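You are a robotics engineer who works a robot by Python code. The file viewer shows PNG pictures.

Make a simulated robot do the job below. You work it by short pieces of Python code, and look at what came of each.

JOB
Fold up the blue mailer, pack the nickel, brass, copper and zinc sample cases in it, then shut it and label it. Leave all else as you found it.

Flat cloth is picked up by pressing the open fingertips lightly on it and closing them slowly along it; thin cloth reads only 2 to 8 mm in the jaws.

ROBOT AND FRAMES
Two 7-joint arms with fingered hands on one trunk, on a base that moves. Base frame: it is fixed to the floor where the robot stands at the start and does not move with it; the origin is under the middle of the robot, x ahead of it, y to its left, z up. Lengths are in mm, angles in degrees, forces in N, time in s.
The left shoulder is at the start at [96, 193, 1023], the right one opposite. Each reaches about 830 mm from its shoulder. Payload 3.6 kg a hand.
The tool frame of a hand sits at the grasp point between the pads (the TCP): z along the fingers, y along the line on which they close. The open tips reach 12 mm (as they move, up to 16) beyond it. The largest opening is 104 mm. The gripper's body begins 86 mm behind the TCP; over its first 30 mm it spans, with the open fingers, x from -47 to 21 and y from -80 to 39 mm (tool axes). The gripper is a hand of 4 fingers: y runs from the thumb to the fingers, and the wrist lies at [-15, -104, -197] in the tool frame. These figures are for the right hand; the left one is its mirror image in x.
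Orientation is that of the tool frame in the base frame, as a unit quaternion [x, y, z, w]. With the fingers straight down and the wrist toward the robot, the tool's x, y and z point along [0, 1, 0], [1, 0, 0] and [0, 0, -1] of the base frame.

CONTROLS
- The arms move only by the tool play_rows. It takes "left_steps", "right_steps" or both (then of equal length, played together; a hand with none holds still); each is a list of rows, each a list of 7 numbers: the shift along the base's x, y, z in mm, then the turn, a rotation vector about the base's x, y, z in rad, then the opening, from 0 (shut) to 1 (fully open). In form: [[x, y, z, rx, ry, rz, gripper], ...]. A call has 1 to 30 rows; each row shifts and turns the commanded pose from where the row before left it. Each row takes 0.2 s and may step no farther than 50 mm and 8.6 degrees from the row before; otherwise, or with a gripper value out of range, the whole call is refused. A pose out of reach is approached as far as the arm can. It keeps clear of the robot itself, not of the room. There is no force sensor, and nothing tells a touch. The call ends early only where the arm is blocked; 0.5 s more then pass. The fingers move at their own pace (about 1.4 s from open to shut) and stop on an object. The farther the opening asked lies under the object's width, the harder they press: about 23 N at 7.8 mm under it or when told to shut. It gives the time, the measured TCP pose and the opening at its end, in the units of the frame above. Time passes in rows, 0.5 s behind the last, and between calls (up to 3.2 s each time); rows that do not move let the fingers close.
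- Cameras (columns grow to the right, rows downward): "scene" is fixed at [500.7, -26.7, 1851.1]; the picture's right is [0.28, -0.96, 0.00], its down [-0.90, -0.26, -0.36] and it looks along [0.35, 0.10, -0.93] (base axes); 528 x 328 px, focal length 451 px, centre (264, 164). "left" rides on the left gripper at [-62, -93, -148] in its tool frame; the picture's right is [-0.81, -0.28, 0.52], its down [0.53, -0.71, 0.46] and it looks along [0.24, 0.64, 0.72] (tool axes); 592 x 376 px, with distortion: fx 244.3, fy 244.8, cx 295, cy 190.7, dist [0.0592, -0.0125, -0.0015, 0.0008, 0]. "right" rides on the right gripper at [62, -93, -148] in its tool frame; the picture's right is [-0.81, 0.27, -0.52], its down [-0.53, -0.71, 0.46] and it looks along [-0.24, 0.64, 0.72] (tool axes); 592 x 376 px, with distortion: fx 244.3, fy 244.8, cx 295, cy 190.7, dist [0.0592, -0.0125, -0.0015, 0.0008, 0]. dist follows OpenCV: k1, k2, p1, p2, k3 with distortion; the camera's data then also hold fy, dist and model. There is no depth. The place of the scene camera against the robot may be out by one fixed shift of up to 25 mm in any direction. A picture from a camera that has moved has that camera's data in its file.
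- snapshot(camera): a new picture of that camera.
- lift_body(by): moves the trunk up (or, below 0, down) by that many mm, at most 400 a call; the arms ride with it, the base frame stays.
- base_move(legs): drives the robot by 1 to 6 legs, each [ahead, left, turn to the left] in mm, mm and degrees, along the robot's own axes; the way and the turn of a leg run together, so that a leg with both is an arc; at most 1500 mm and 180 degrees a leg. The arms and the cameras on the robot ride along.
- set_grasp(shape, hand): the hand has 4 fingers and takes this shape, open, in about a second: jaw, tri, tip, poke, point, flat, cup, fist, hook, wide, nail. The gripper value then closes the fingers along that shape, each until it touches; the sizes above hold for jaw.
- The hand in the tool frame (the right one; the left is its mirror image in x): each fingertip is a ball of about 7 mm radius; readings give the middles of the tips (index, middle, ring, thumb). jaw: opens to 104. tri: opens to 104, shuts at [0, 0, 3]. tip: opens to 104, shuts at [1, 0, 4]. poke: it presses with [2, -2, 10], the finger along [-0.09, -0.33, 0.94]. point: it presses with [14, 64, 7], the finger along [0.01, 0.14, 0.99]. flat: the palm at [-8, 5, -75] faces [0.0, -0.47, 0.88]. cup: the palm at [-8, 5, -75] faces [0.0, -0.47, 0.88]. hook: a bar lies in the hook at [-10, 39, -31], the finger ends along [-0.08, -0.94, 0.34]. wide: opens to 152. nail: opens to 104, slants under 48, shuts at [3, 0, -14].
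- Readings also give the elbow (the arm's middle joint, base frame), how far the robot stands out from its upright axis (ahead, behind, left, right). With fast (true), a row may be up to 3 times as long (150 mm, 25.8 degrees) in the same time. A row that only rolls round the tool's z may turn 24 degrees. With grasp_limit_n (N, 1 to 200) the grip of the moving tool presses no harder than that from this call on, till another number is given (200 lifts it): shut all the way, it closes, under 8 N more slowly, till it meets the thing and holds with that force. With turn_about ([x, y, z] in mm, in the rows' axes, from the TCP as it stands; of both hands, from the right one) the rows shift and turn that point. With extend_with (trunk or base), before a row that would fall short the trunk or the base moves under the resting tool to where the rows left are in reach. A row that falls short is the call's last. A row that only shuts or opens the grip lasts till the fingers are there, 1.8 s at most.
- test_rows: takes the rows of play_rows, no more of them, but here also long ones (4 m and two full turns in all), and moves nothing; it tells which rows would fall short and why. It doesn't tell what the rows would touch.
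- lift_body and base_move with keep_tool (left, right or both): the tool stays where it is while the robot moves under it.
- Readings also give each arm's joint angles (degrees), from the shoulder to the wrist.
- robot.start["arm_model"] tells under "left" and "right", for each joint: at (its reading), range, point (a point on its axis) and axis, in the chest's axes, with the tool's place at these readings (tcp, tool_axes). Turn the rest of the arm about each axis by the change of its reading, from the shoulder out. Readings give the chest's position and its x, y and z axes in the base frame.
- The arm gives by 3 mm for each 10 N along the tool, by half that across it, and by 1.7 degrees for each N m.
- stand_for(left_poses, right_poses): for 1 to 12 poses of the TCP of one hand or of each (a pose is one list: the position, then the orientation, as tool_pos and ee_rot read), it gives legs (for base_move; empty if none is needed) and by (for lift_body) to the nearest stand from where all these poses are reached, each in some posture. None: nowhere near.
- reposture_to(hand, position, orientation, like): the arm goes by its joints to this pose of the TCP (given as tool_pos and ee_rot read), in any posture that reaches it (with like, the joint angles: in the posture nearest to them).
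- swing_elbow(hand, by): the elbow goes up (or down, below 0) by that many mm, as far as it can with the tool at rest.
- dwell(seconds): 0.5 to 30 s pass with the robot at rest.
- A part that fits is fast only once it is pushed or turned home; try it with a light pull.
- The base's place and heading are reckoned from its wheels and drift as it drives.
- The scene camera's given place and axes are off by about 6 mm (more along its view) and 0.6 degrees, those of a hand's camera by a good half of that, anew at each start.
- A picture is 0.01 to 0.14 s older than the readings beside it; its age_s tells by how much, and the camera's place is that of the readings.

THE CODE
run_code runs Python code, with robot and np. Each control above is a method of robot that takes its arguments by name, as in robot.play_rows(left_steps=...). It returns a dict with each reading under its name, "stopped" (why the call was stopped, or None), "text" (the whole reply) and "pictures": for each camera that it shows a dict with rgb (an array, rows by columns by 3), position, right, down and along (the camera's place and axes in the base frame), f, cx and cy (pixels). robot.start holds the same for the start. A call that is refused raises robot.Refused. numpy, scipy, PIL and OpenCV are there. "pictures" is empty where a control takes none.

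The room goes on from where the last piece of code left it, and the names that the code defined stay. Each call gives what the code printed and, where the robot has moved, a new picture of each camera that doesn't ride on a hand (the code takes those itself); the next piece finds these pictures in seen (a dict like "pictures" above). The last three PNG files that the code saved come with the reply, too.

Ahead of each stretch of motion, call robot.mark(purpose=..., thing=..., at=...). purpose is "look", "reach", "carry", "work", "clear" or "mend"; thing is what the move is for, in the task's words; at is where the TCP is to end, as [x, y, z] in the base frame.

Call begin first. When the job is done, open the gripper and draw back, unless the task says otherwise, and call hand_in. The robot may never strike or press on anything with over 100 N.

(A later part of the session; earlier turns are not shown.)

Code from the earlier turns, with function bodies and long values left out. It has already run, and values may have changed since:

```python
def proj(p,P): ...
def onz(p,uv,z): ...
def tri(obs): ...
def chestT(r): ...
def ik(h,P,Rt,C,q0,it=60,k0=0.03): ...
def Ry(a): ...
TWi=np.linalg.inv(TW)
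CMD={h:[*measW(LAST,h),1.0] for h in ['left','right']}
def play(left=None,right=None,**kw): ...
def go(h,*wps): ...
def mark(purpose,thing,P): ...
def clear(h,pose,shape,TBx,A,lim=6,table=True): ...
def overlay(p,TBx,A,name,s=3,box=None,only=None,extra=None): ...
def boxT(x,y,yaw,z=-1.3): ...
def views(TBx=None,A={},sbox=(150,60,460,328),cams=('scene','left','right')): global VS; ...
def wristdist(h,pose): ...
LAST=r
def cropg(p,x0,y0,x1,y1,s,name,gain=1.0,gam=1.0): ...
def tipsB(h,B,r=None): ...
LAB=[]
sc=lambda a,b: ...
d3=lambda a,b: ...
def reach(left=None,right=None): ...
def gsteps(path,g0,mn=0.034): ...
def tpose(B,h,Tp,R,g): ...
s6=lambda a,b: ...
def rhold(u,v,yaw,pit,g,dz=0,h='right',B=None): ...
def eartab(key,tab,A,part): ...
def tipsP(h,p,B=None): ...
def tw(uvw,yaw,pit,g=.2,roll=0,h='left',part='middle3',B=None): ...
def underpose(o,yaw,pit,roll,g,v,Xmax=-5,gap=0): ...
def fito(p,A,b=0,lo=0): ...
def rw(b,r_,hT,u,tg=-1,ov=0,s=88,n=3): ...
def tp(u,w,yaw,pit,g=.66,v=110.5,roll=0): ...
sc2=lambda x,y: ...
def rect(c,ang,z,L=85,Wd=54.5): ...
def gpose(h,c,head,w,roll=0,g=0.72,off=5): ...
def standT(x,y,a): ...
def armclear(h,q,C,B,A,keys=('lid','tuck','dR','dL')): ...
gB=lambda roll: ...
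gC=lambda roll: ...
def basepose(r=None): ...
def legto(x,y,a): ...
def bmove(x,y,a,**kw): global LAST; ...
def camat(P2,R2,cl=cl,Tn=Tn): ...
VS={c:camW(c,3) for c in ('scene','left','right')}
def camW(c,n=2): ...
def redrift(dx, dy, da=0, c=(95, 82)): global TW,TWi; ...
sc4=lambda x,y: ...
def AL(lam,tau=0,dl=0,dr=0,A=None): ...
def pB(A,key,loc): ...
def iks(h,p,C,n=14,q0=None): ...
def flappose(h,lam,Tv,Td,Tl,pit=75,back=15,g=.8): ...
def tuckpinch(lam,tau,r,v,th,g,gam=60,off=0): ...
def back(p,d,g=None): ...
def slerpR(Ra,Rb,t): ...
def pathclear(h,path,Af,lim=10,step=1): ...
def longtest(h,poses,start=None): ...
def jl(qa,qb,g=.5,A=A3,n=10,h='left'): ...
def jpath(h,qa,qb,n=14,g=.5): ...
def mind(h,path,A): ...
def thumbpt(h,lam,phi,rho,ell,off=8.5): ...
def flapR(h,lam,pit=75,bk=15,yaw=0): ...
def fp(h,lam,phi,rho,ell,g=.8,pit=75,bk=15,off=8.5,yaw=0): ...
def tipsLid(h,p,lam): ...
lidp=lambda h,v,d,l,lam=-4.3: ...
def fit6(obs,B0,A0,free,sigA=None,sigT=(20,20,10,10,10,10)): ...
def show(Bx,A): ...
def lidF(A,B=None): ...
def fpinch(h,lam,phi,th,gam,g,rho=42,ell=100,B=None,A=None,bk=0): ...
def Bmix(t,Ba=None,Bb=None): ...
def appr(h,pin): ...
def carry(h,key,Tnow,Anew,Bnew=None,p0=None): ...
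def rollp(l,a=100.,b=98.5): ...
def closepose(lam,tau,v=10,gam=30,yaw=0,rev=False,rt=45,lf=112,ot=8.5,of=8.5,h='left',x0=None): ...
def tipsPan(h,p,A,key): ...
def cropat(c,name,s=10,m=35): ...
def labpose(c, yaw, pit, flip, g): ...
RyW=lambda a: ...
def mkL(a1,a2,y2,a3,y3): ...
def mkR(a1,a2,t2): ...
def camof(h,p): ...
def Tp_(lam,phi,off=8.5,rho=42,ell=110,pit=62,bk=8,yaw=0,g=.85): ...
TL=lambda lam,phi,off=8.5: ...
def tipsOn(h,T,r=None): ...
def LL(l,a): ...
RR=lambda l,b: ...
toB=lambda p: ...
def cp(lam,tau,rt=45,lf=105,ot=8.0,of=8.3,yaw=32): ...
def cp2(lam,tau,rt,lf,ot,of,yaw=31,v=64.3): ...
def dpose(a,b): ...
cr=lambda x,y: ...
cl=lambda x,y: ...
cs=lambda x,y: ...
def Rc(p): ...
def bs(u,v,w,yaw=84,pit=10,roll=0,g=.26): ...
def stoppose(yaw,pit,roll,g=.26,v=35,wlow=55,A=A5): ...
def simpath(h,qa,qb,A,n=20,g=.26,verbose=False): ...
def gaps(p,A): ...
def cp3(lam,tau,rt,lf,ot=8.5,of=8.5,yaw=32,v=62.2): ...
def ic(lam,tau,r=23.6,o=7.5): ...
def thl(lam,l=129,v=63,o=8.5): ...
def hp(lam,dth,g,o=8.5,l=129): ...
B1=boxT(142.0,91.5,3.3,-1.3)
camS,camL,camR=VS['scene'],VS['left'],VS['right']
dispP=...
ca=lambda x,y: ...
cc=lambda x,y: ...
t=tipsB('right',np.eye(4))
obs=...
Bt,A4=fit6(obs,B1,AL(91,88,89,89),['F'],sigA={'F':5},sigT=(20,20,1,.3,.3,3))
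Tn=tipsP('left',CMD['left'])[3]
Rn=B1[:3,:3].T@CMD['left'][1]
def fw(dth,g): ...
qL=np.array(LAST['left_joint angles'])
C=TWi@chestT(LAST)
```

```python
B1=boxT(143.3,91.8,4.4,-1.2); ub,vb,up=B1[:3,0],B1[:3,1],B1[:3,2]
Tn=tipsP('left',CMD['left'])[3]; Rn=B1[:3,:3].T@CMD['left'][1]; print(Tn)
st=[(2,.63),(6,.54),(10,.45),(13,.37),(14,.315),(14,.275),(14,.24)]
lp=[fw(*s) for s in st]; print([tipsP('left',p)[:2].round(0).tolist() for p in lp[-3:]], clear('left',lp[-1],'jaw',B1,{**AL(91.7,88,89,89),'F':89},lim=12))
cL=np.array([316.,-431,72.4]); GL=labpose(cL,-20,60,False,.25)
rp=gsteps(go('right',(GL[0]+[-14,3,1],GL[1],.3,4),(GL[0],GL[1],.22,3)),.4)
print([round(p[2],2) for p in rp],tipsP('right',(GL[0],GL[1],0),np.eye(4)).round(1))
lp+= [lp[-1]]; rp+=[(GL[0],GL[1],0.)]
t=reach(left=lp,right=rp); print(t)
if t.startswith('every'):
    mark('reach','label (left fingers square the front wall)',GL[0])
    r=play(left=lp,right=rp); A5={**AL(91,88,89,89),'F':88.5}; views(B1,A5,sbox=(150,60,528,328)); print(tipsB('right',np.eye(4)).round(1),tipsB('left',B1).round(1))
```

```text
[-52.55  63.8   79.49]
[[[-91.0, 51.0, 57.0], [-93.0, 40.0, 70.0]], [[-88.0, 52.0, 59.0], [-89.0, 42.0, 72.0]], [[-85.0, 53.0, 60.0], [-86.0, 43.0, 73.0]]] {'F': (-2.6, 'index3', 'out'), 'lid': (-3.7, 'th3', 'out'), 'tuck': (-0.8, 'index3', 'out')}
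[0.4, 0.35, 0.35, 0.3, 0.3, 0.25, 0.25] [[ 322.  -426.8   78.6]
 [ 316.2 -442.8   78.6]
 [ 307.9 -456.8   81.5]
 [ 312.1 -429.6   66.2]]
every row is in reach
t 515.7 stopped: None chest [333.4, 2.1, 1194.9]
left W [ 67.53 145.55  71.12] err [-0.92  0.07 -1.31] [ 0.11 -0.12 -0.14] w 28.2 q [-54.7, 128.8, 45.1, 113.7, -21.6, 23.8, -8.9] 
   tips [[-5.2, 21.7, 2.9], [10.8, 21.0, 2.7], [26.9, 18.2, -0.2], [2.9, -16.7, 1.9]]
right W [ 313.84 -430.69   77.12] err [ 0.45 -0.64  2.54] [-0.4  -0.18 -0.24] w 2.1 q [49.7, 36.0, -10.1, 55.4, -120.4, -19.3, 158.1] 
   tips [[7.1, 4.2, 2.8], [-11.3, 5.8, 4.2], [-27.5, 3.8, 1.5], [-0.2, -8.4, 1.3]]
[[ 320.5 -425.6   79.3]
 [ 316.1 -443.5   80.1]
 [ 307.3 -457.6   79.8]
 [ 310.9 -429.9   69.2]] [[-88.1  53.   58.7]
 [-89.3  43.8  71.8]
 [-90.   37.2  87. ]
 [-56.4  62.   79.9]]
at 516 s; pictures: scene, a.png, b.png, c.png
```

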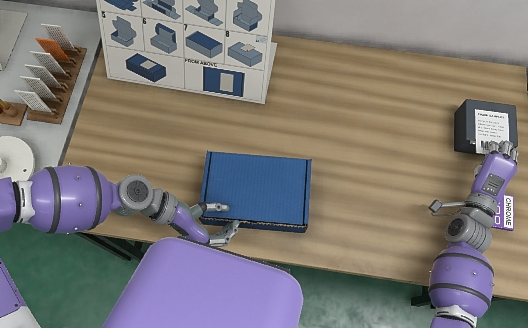

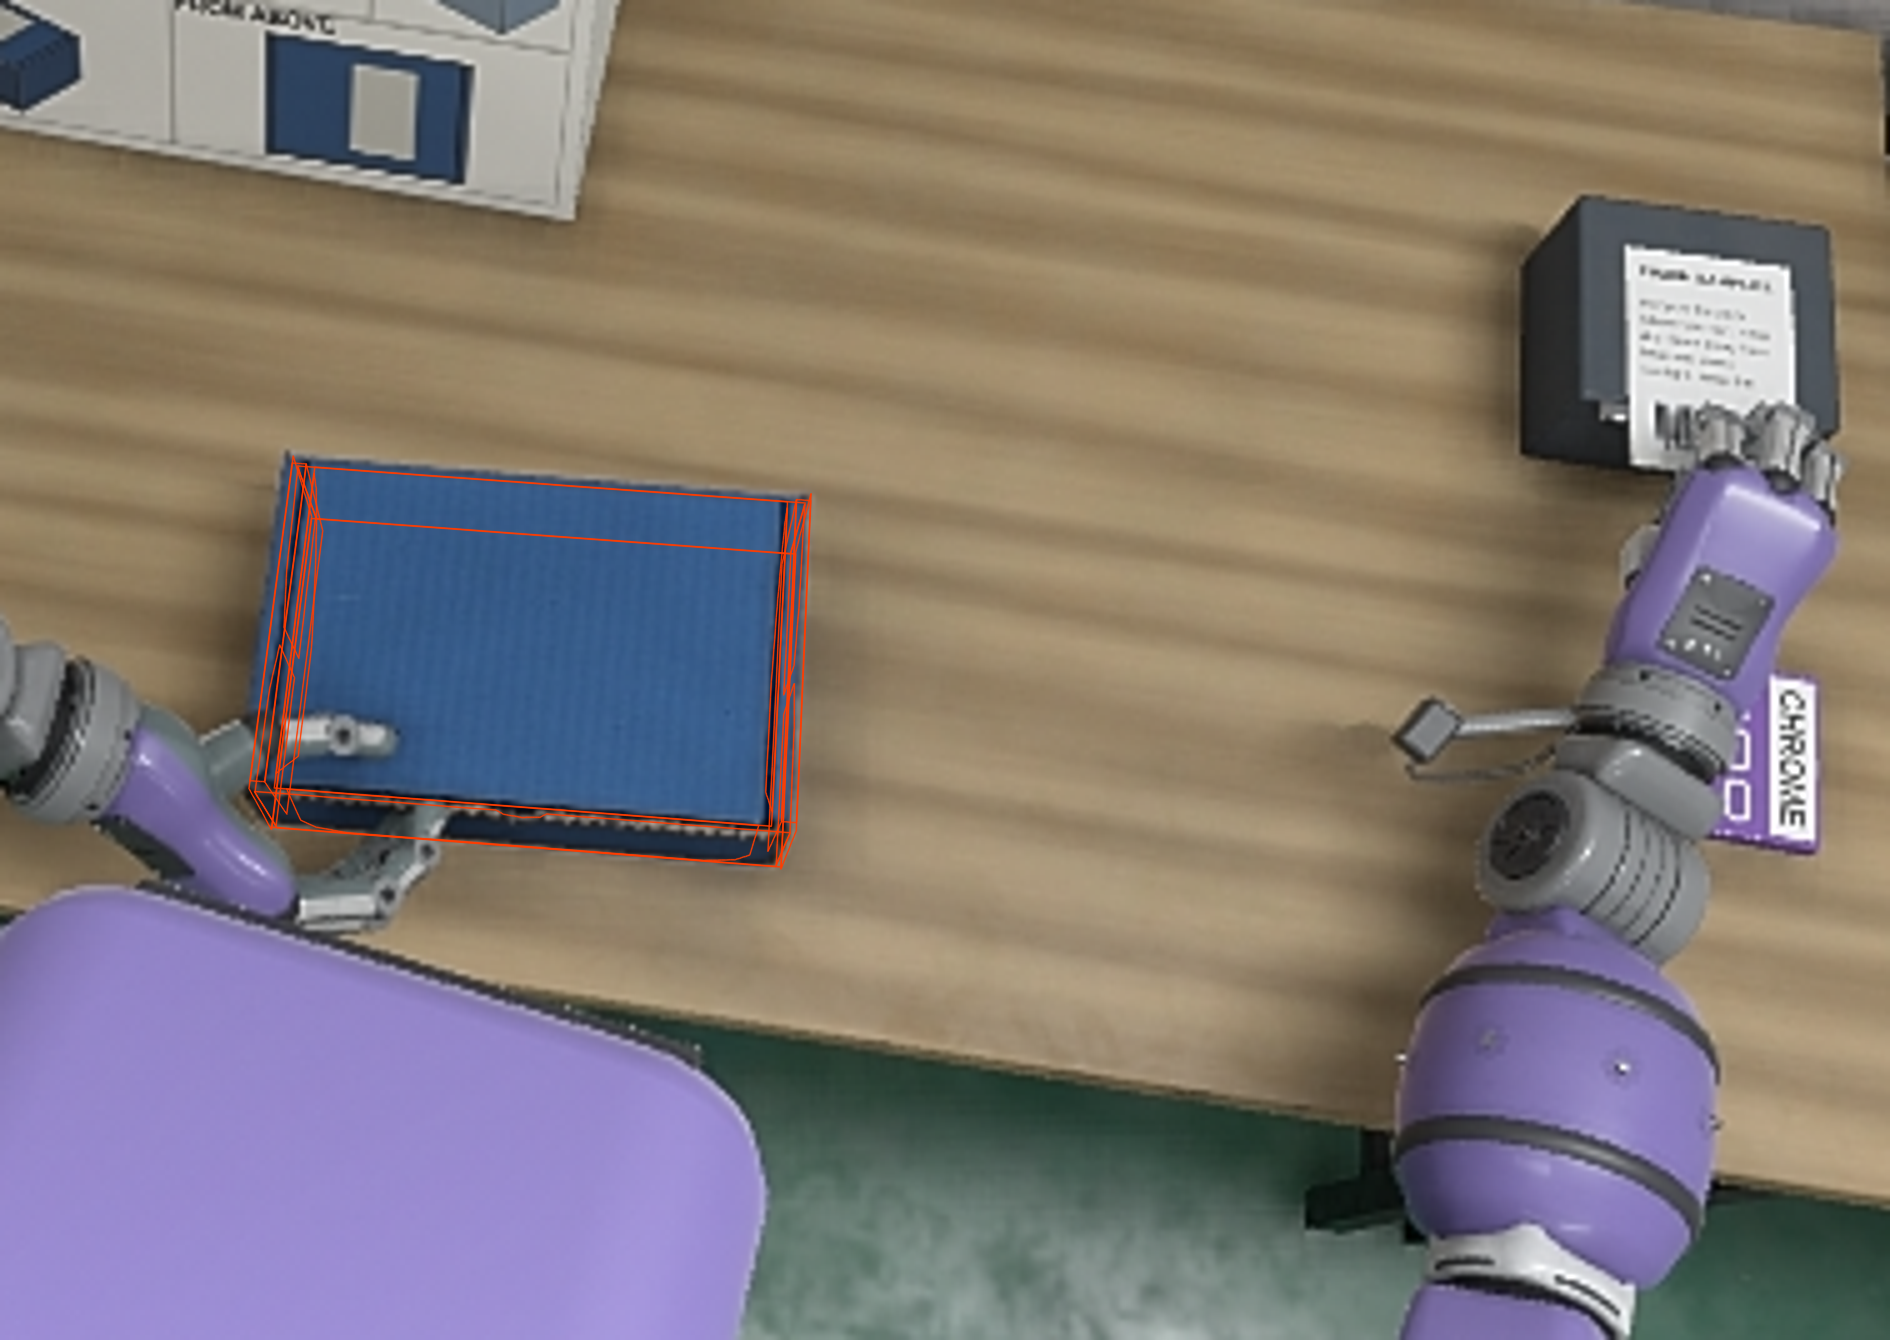

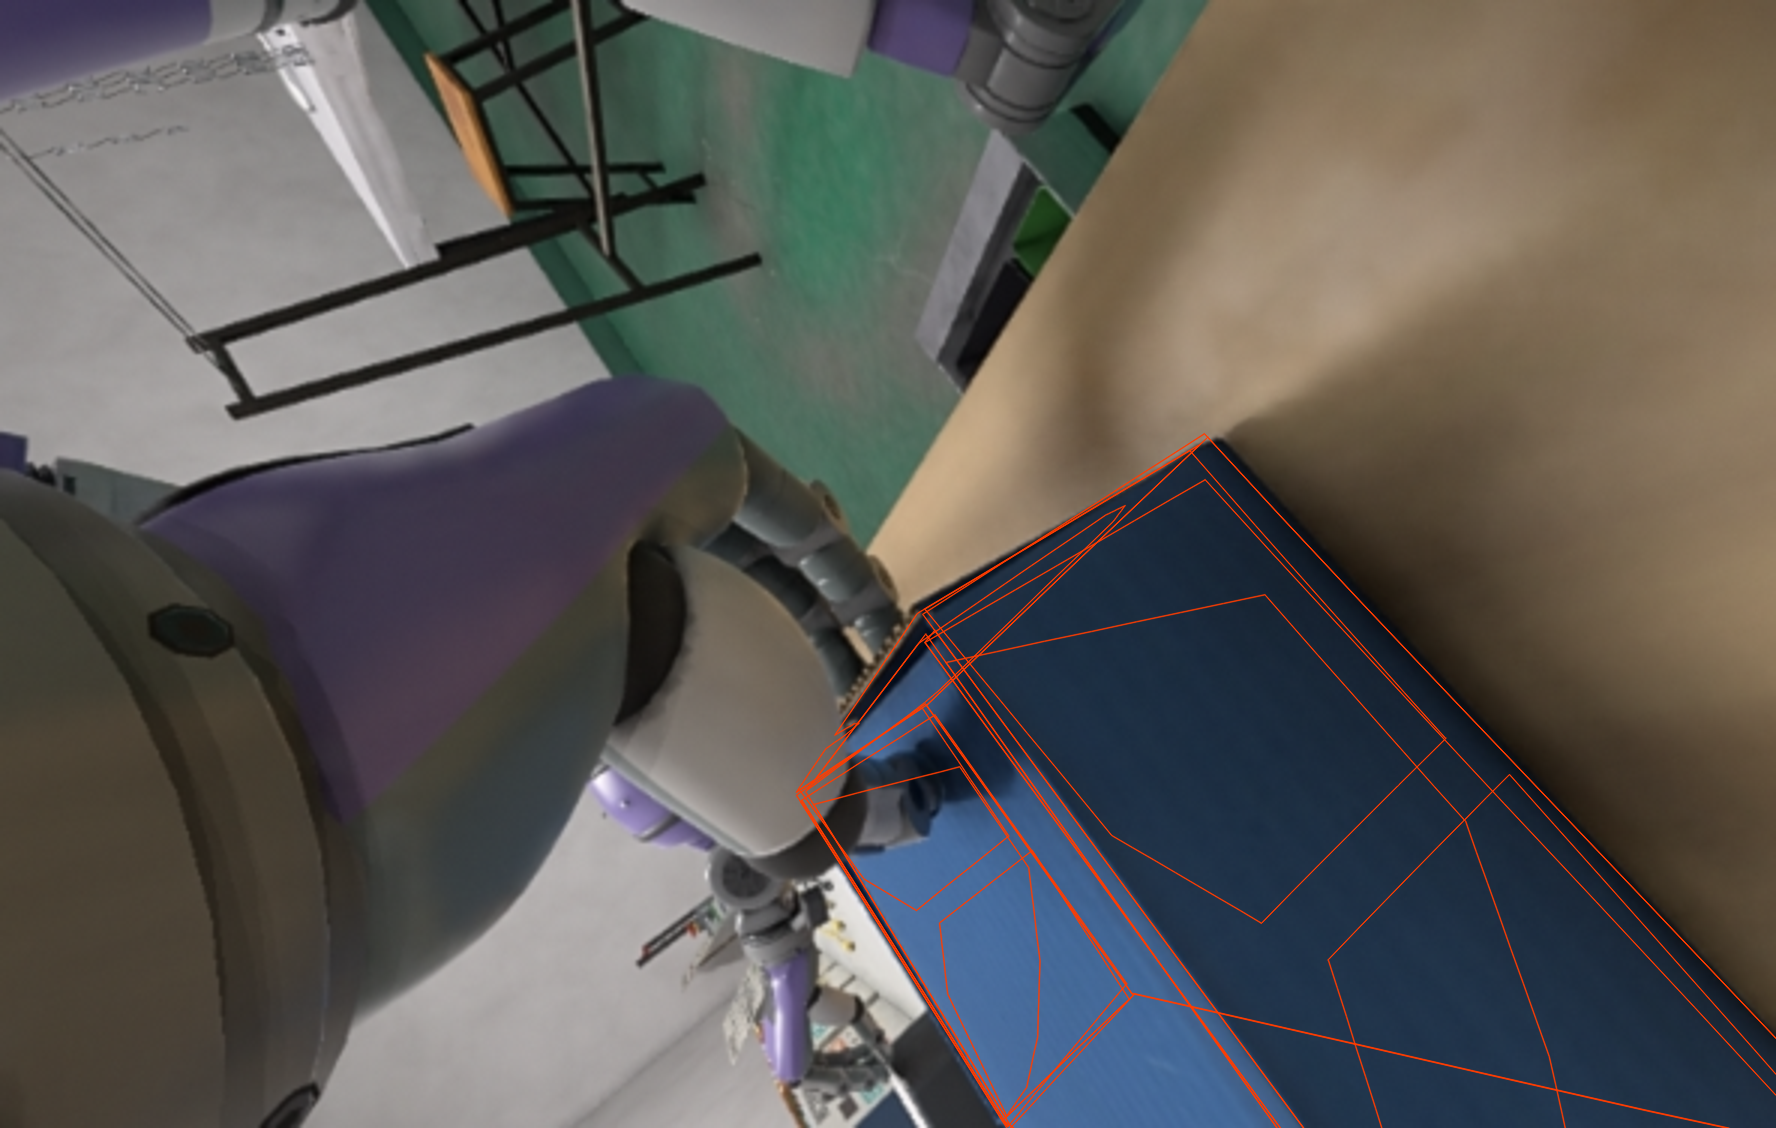

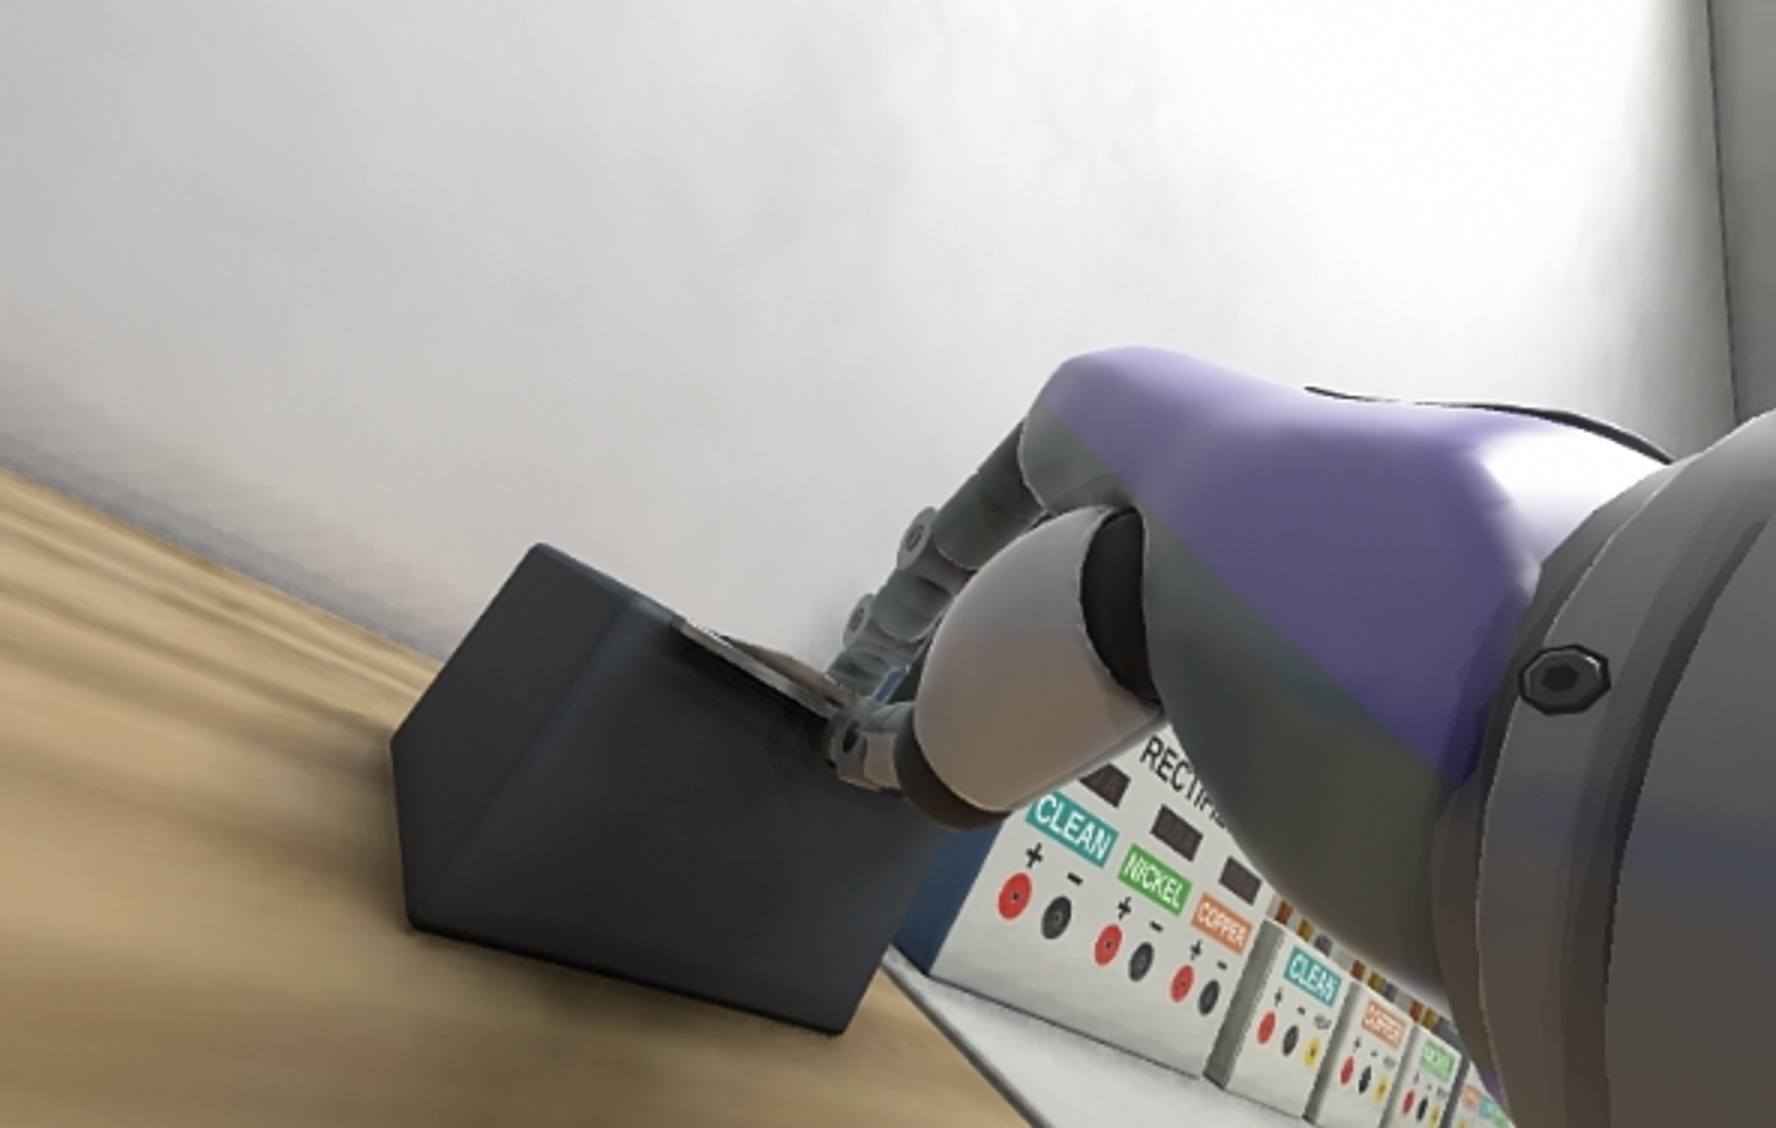

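```python
camS,camL,camR=VS['scene'],VS['left'],VS['right']
cropg(camR,200,175,320,275,14,'a.png',1.4,.7); cropg(camS,440,90,528,175,14,'b.png',1.0,1.2); cropg(camL,250,180,370,376,8,'c.png',1.7,.75)
```

```text
at 516 s; pictures: a.png, b.png, c.png
```

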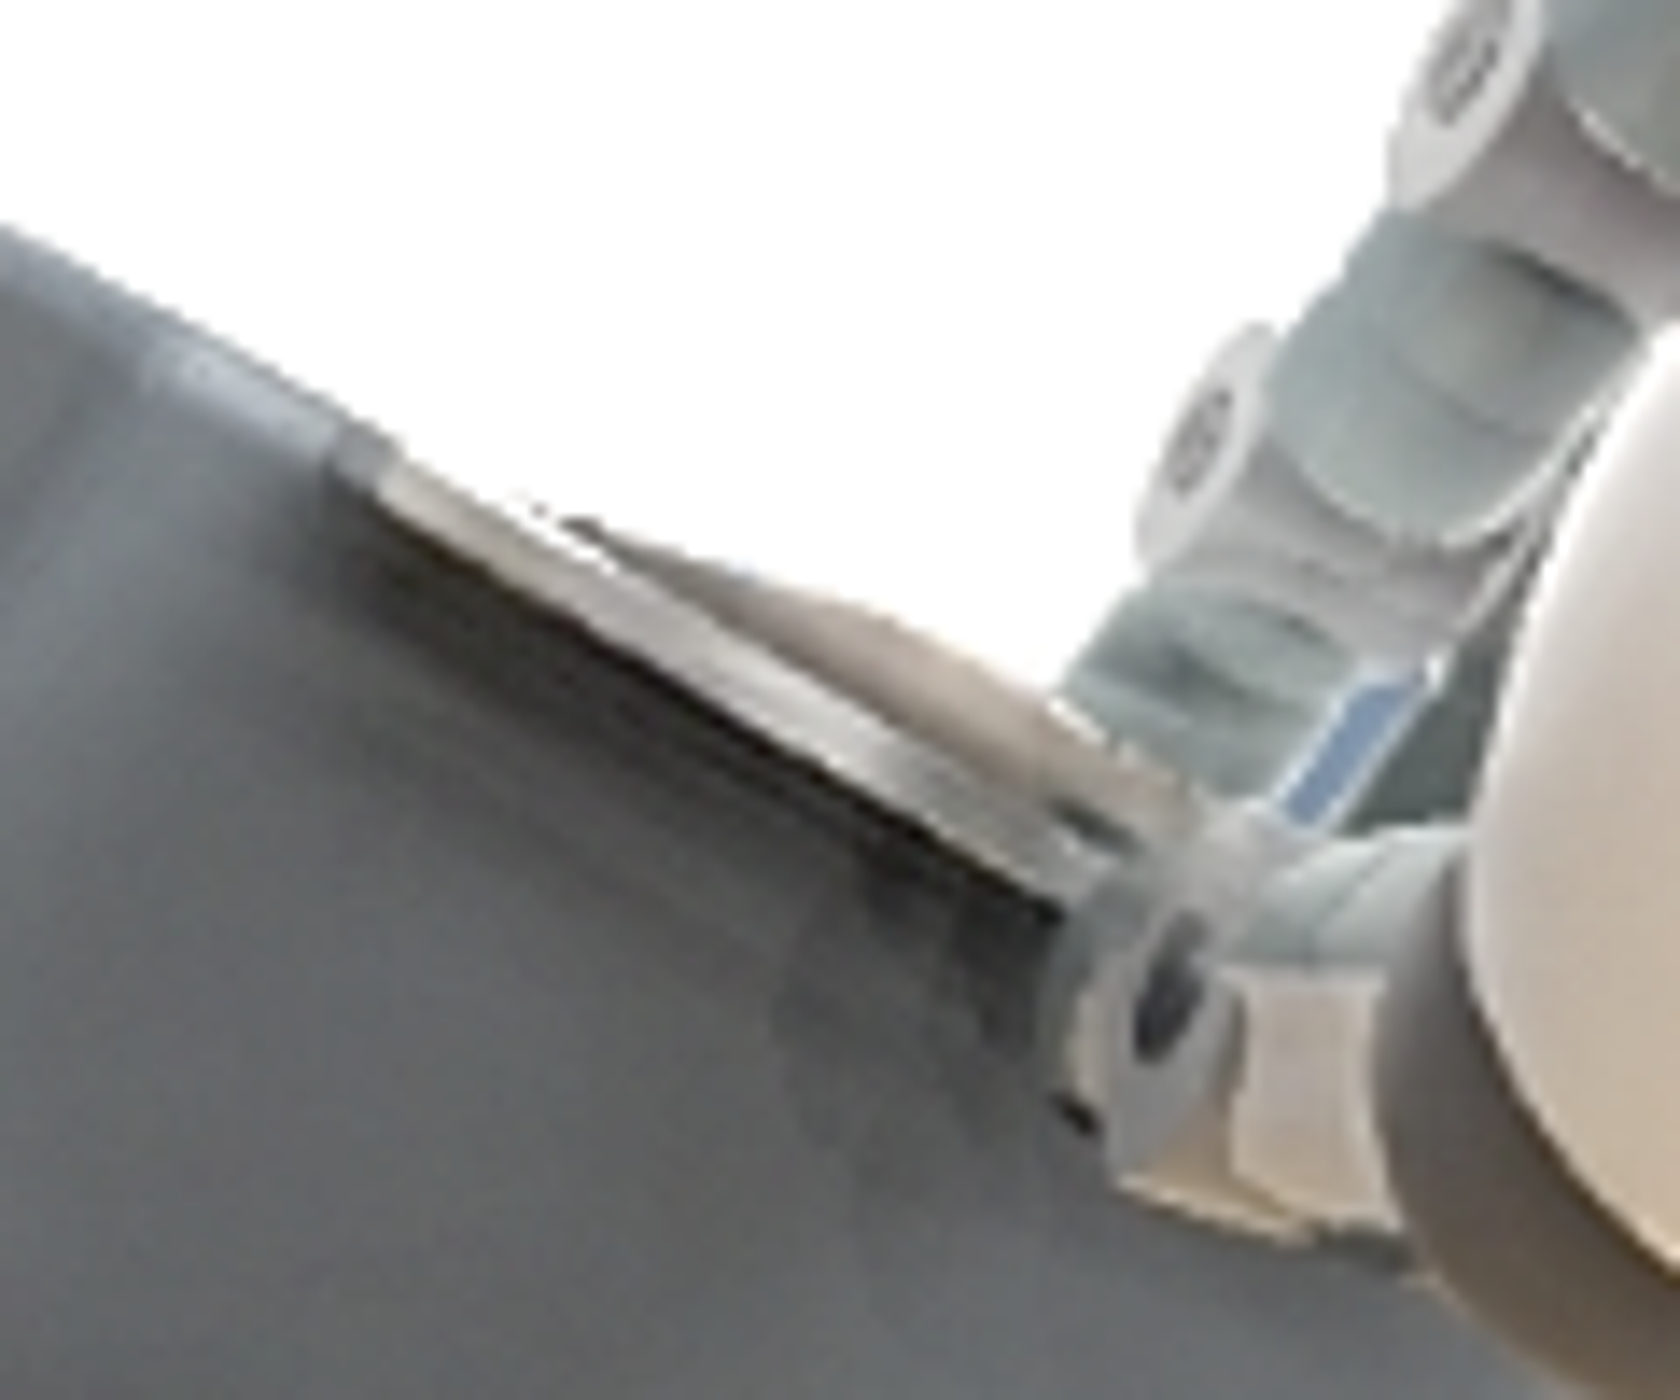

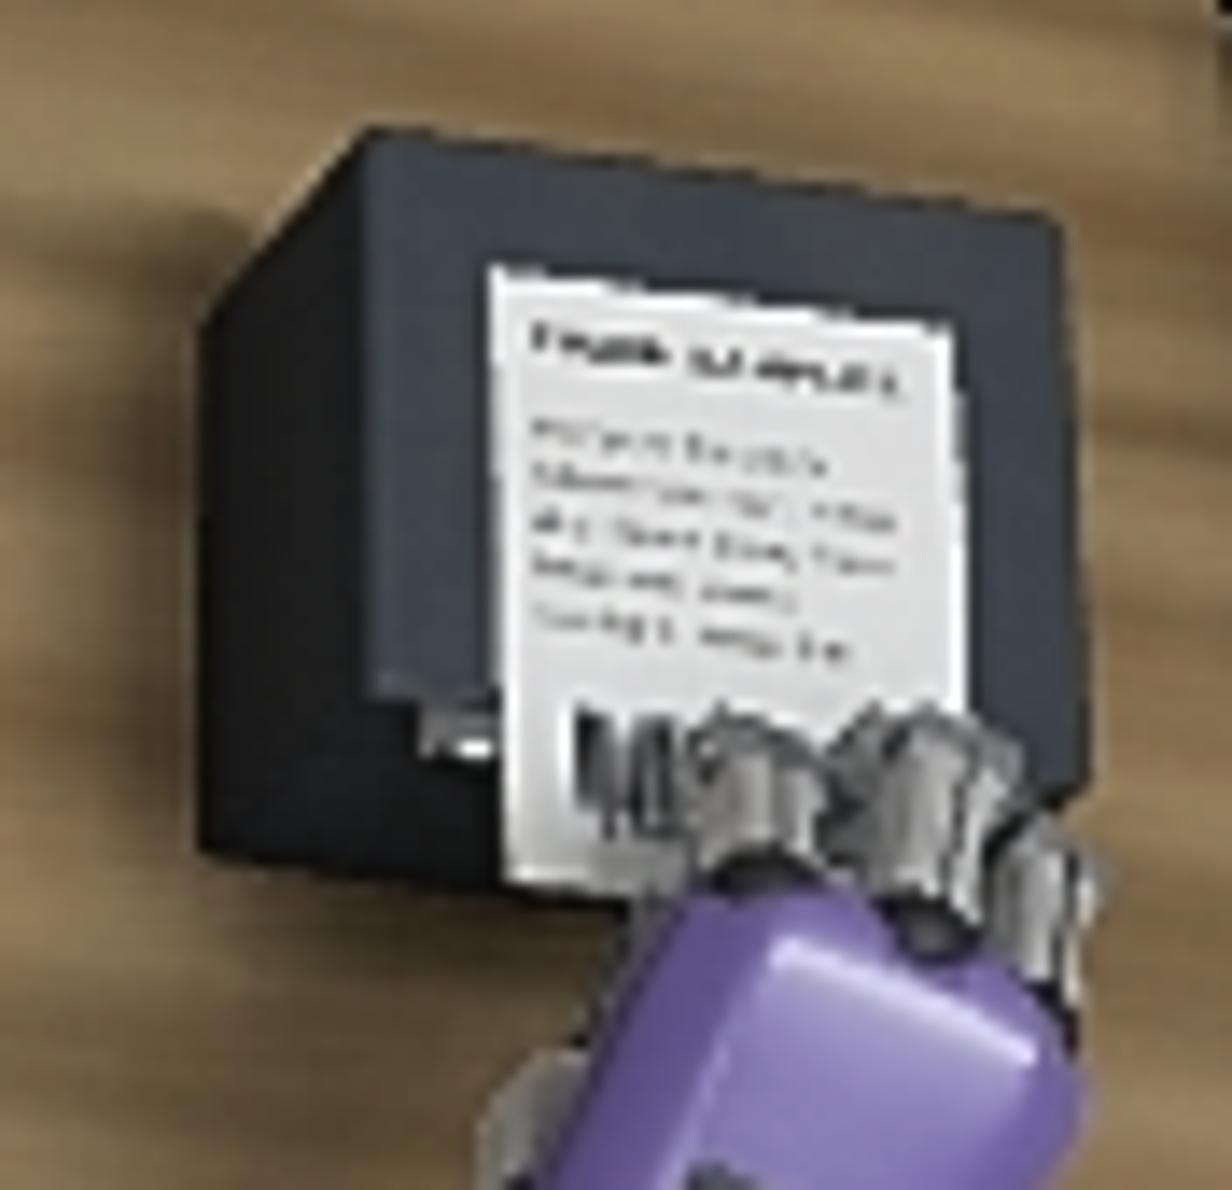

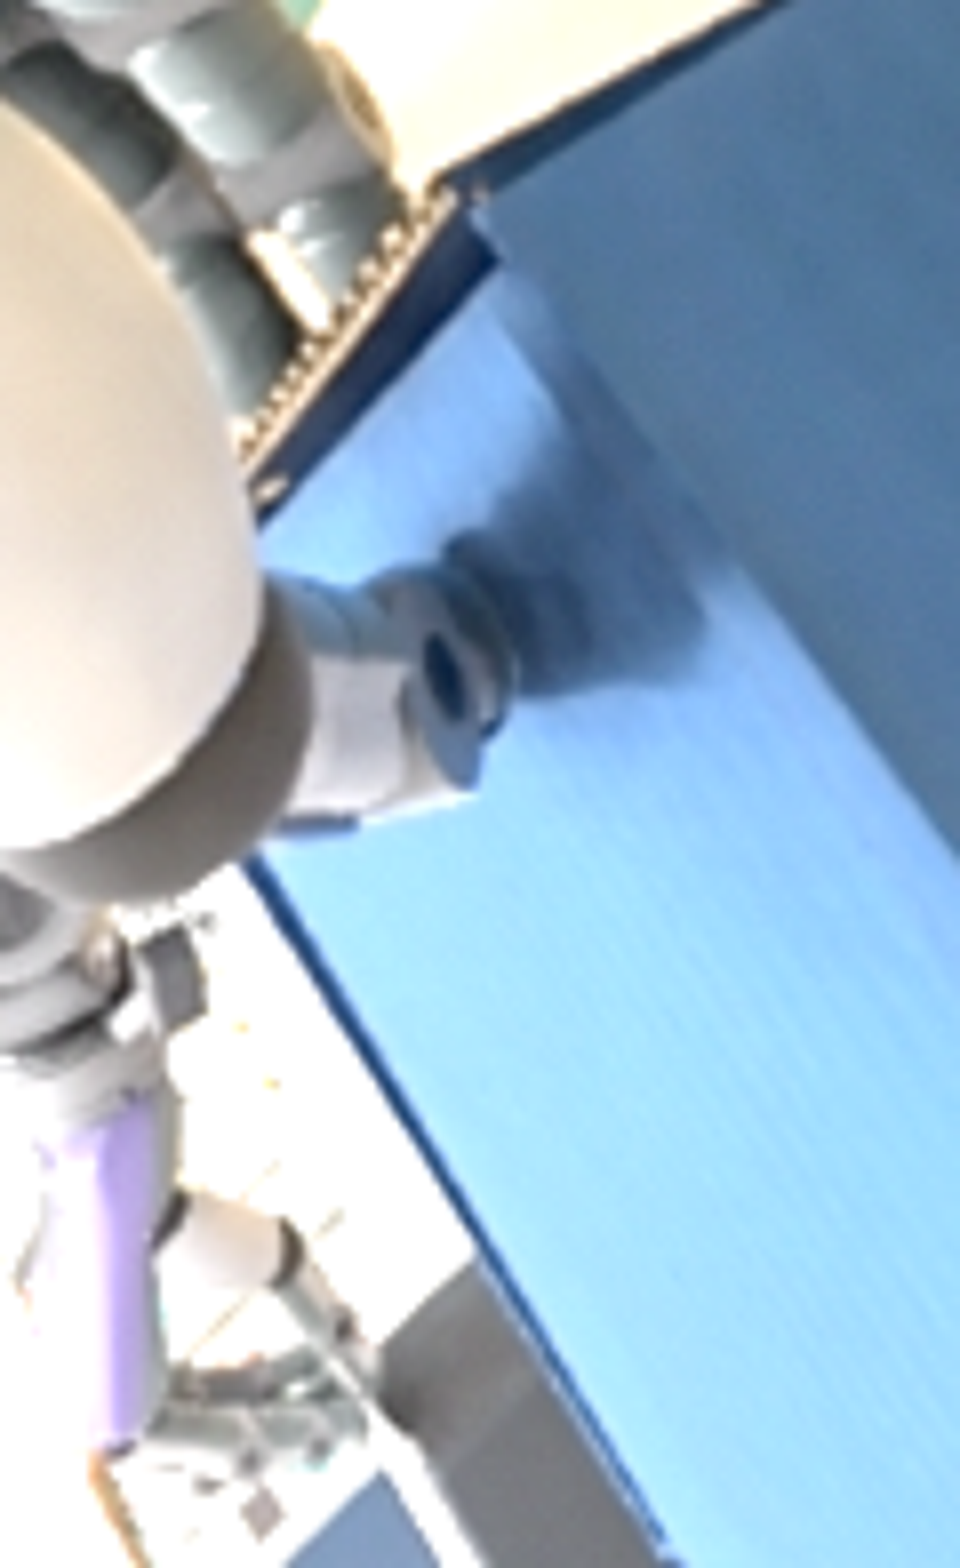

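```python
P0,R0,_=CMD['right']
rp=go('right',(P0+[3,0,12],R0,0.,3),(P0+[21,0,62],R0,0.,7),(P0+[24,2,86],R0,0.,3),(P0+[20,8,100],R0,0.,2))
t=reach(right=rp); print(t)
if t.startswith('every'):
    mark('carry','label (peel it off the dispenser)',rp[-1][0])
    r=play(right=rp); views(None,{},sbox=(400,40,528,230),cams=('scene','right','left'))
```

```text
every row is in reach
t 519.2 stopped: None chest [333.8, 1.9, 1194.5]
right W [ 332.76 -422.3   174.12] err [-0.63 -0.25 -0.46] [ 0.01  0.01 -0.03] w 0.1 q [54.5, 20.5, 21.0, 70.9, -129.2, 9.8, 137.6] 
   tips [[5.9, 4.1, 3.6], [-12.0, 2.8, 4.7], [-26.5, -1.7, -2.2], [0.2, -4.9, 2.2]]
at 519 s; pictures: scene, a.png, b.png, c.png
```

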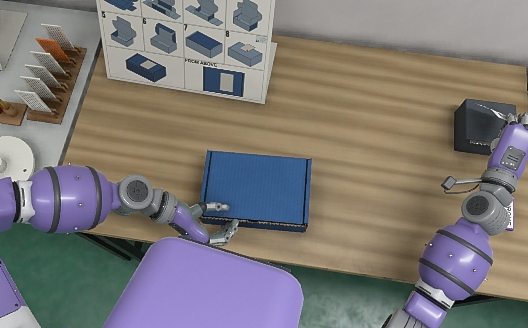

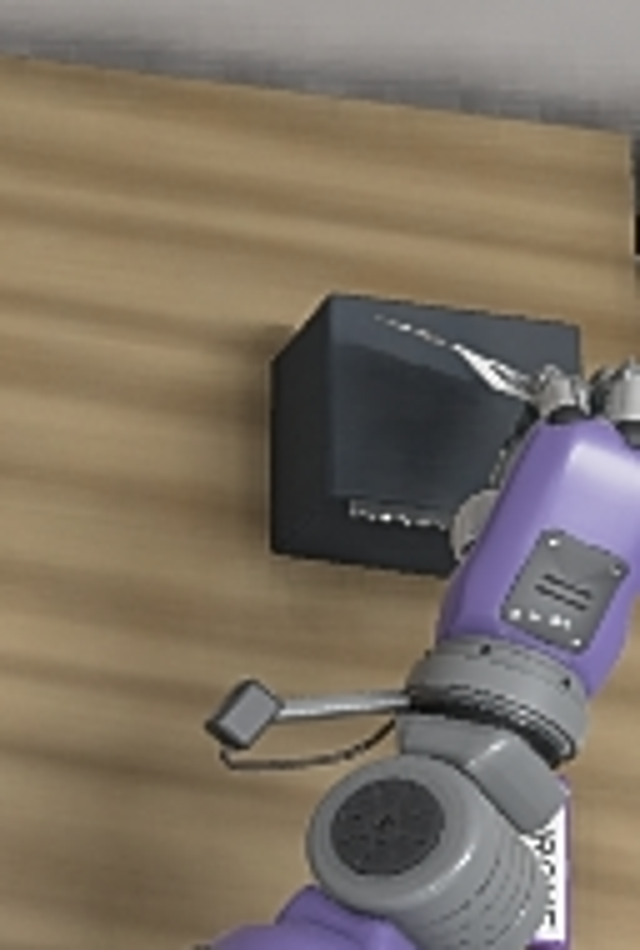

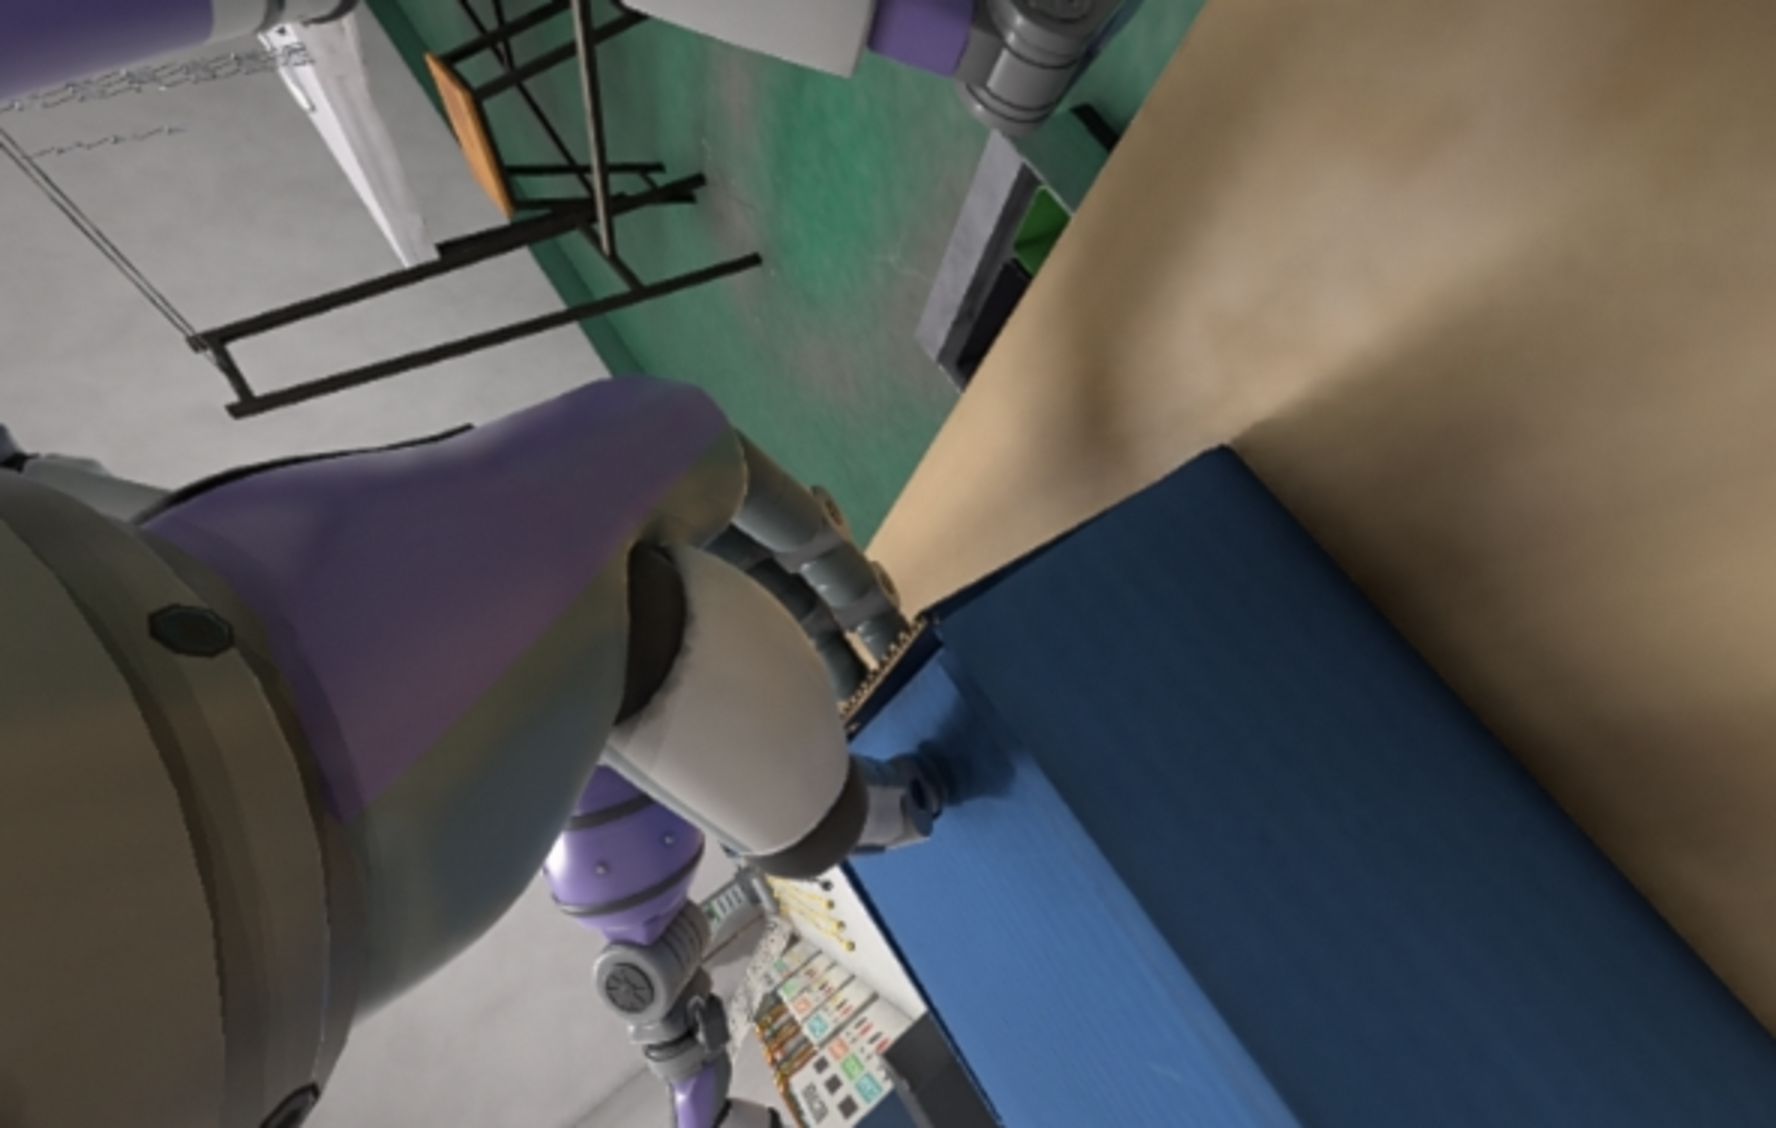

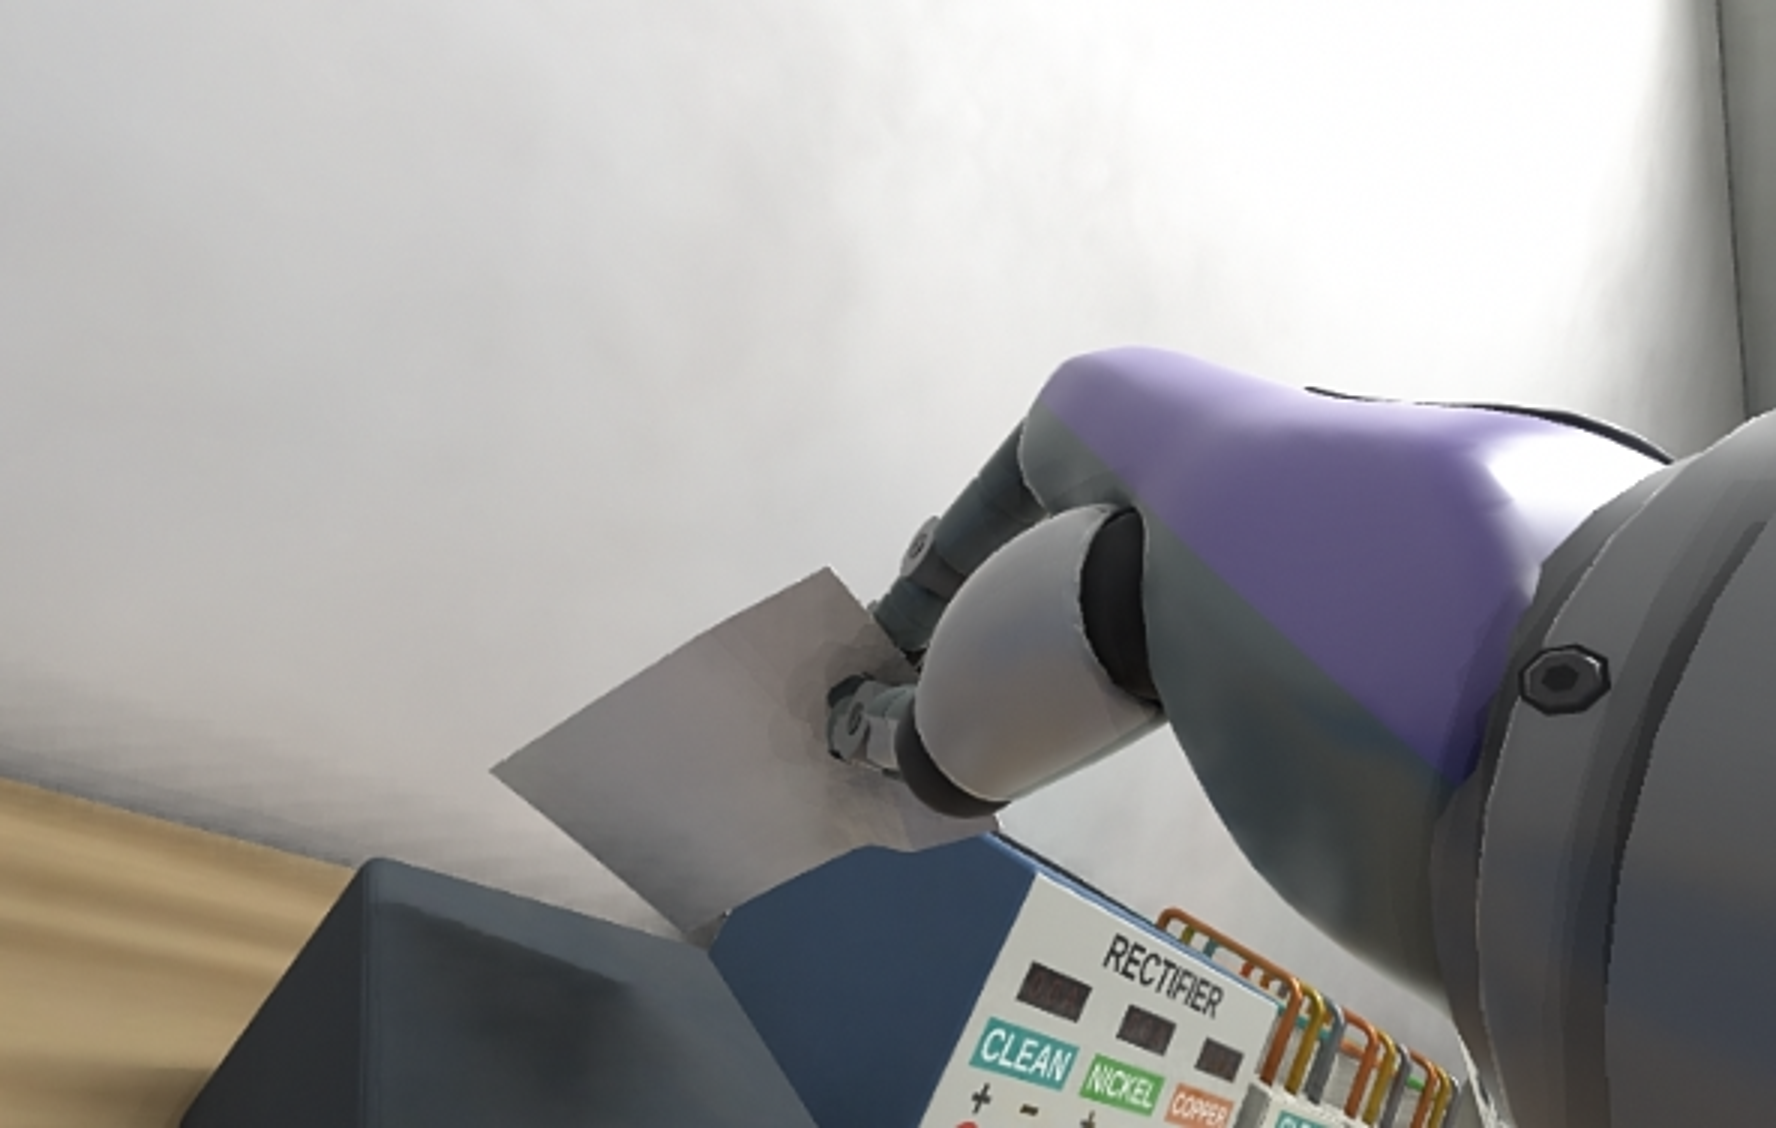

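```python
camS,camL,camR=VS['scene'],camW('left'),camW('right',4)
cropg(camR,150,175,350,330,9,'a.png',1.5,1.1); cropg(camS,460,90,528,145,20,'b.png',1.3,.8)
```

```text
at 519 s; pictures: a.png, b.png
```

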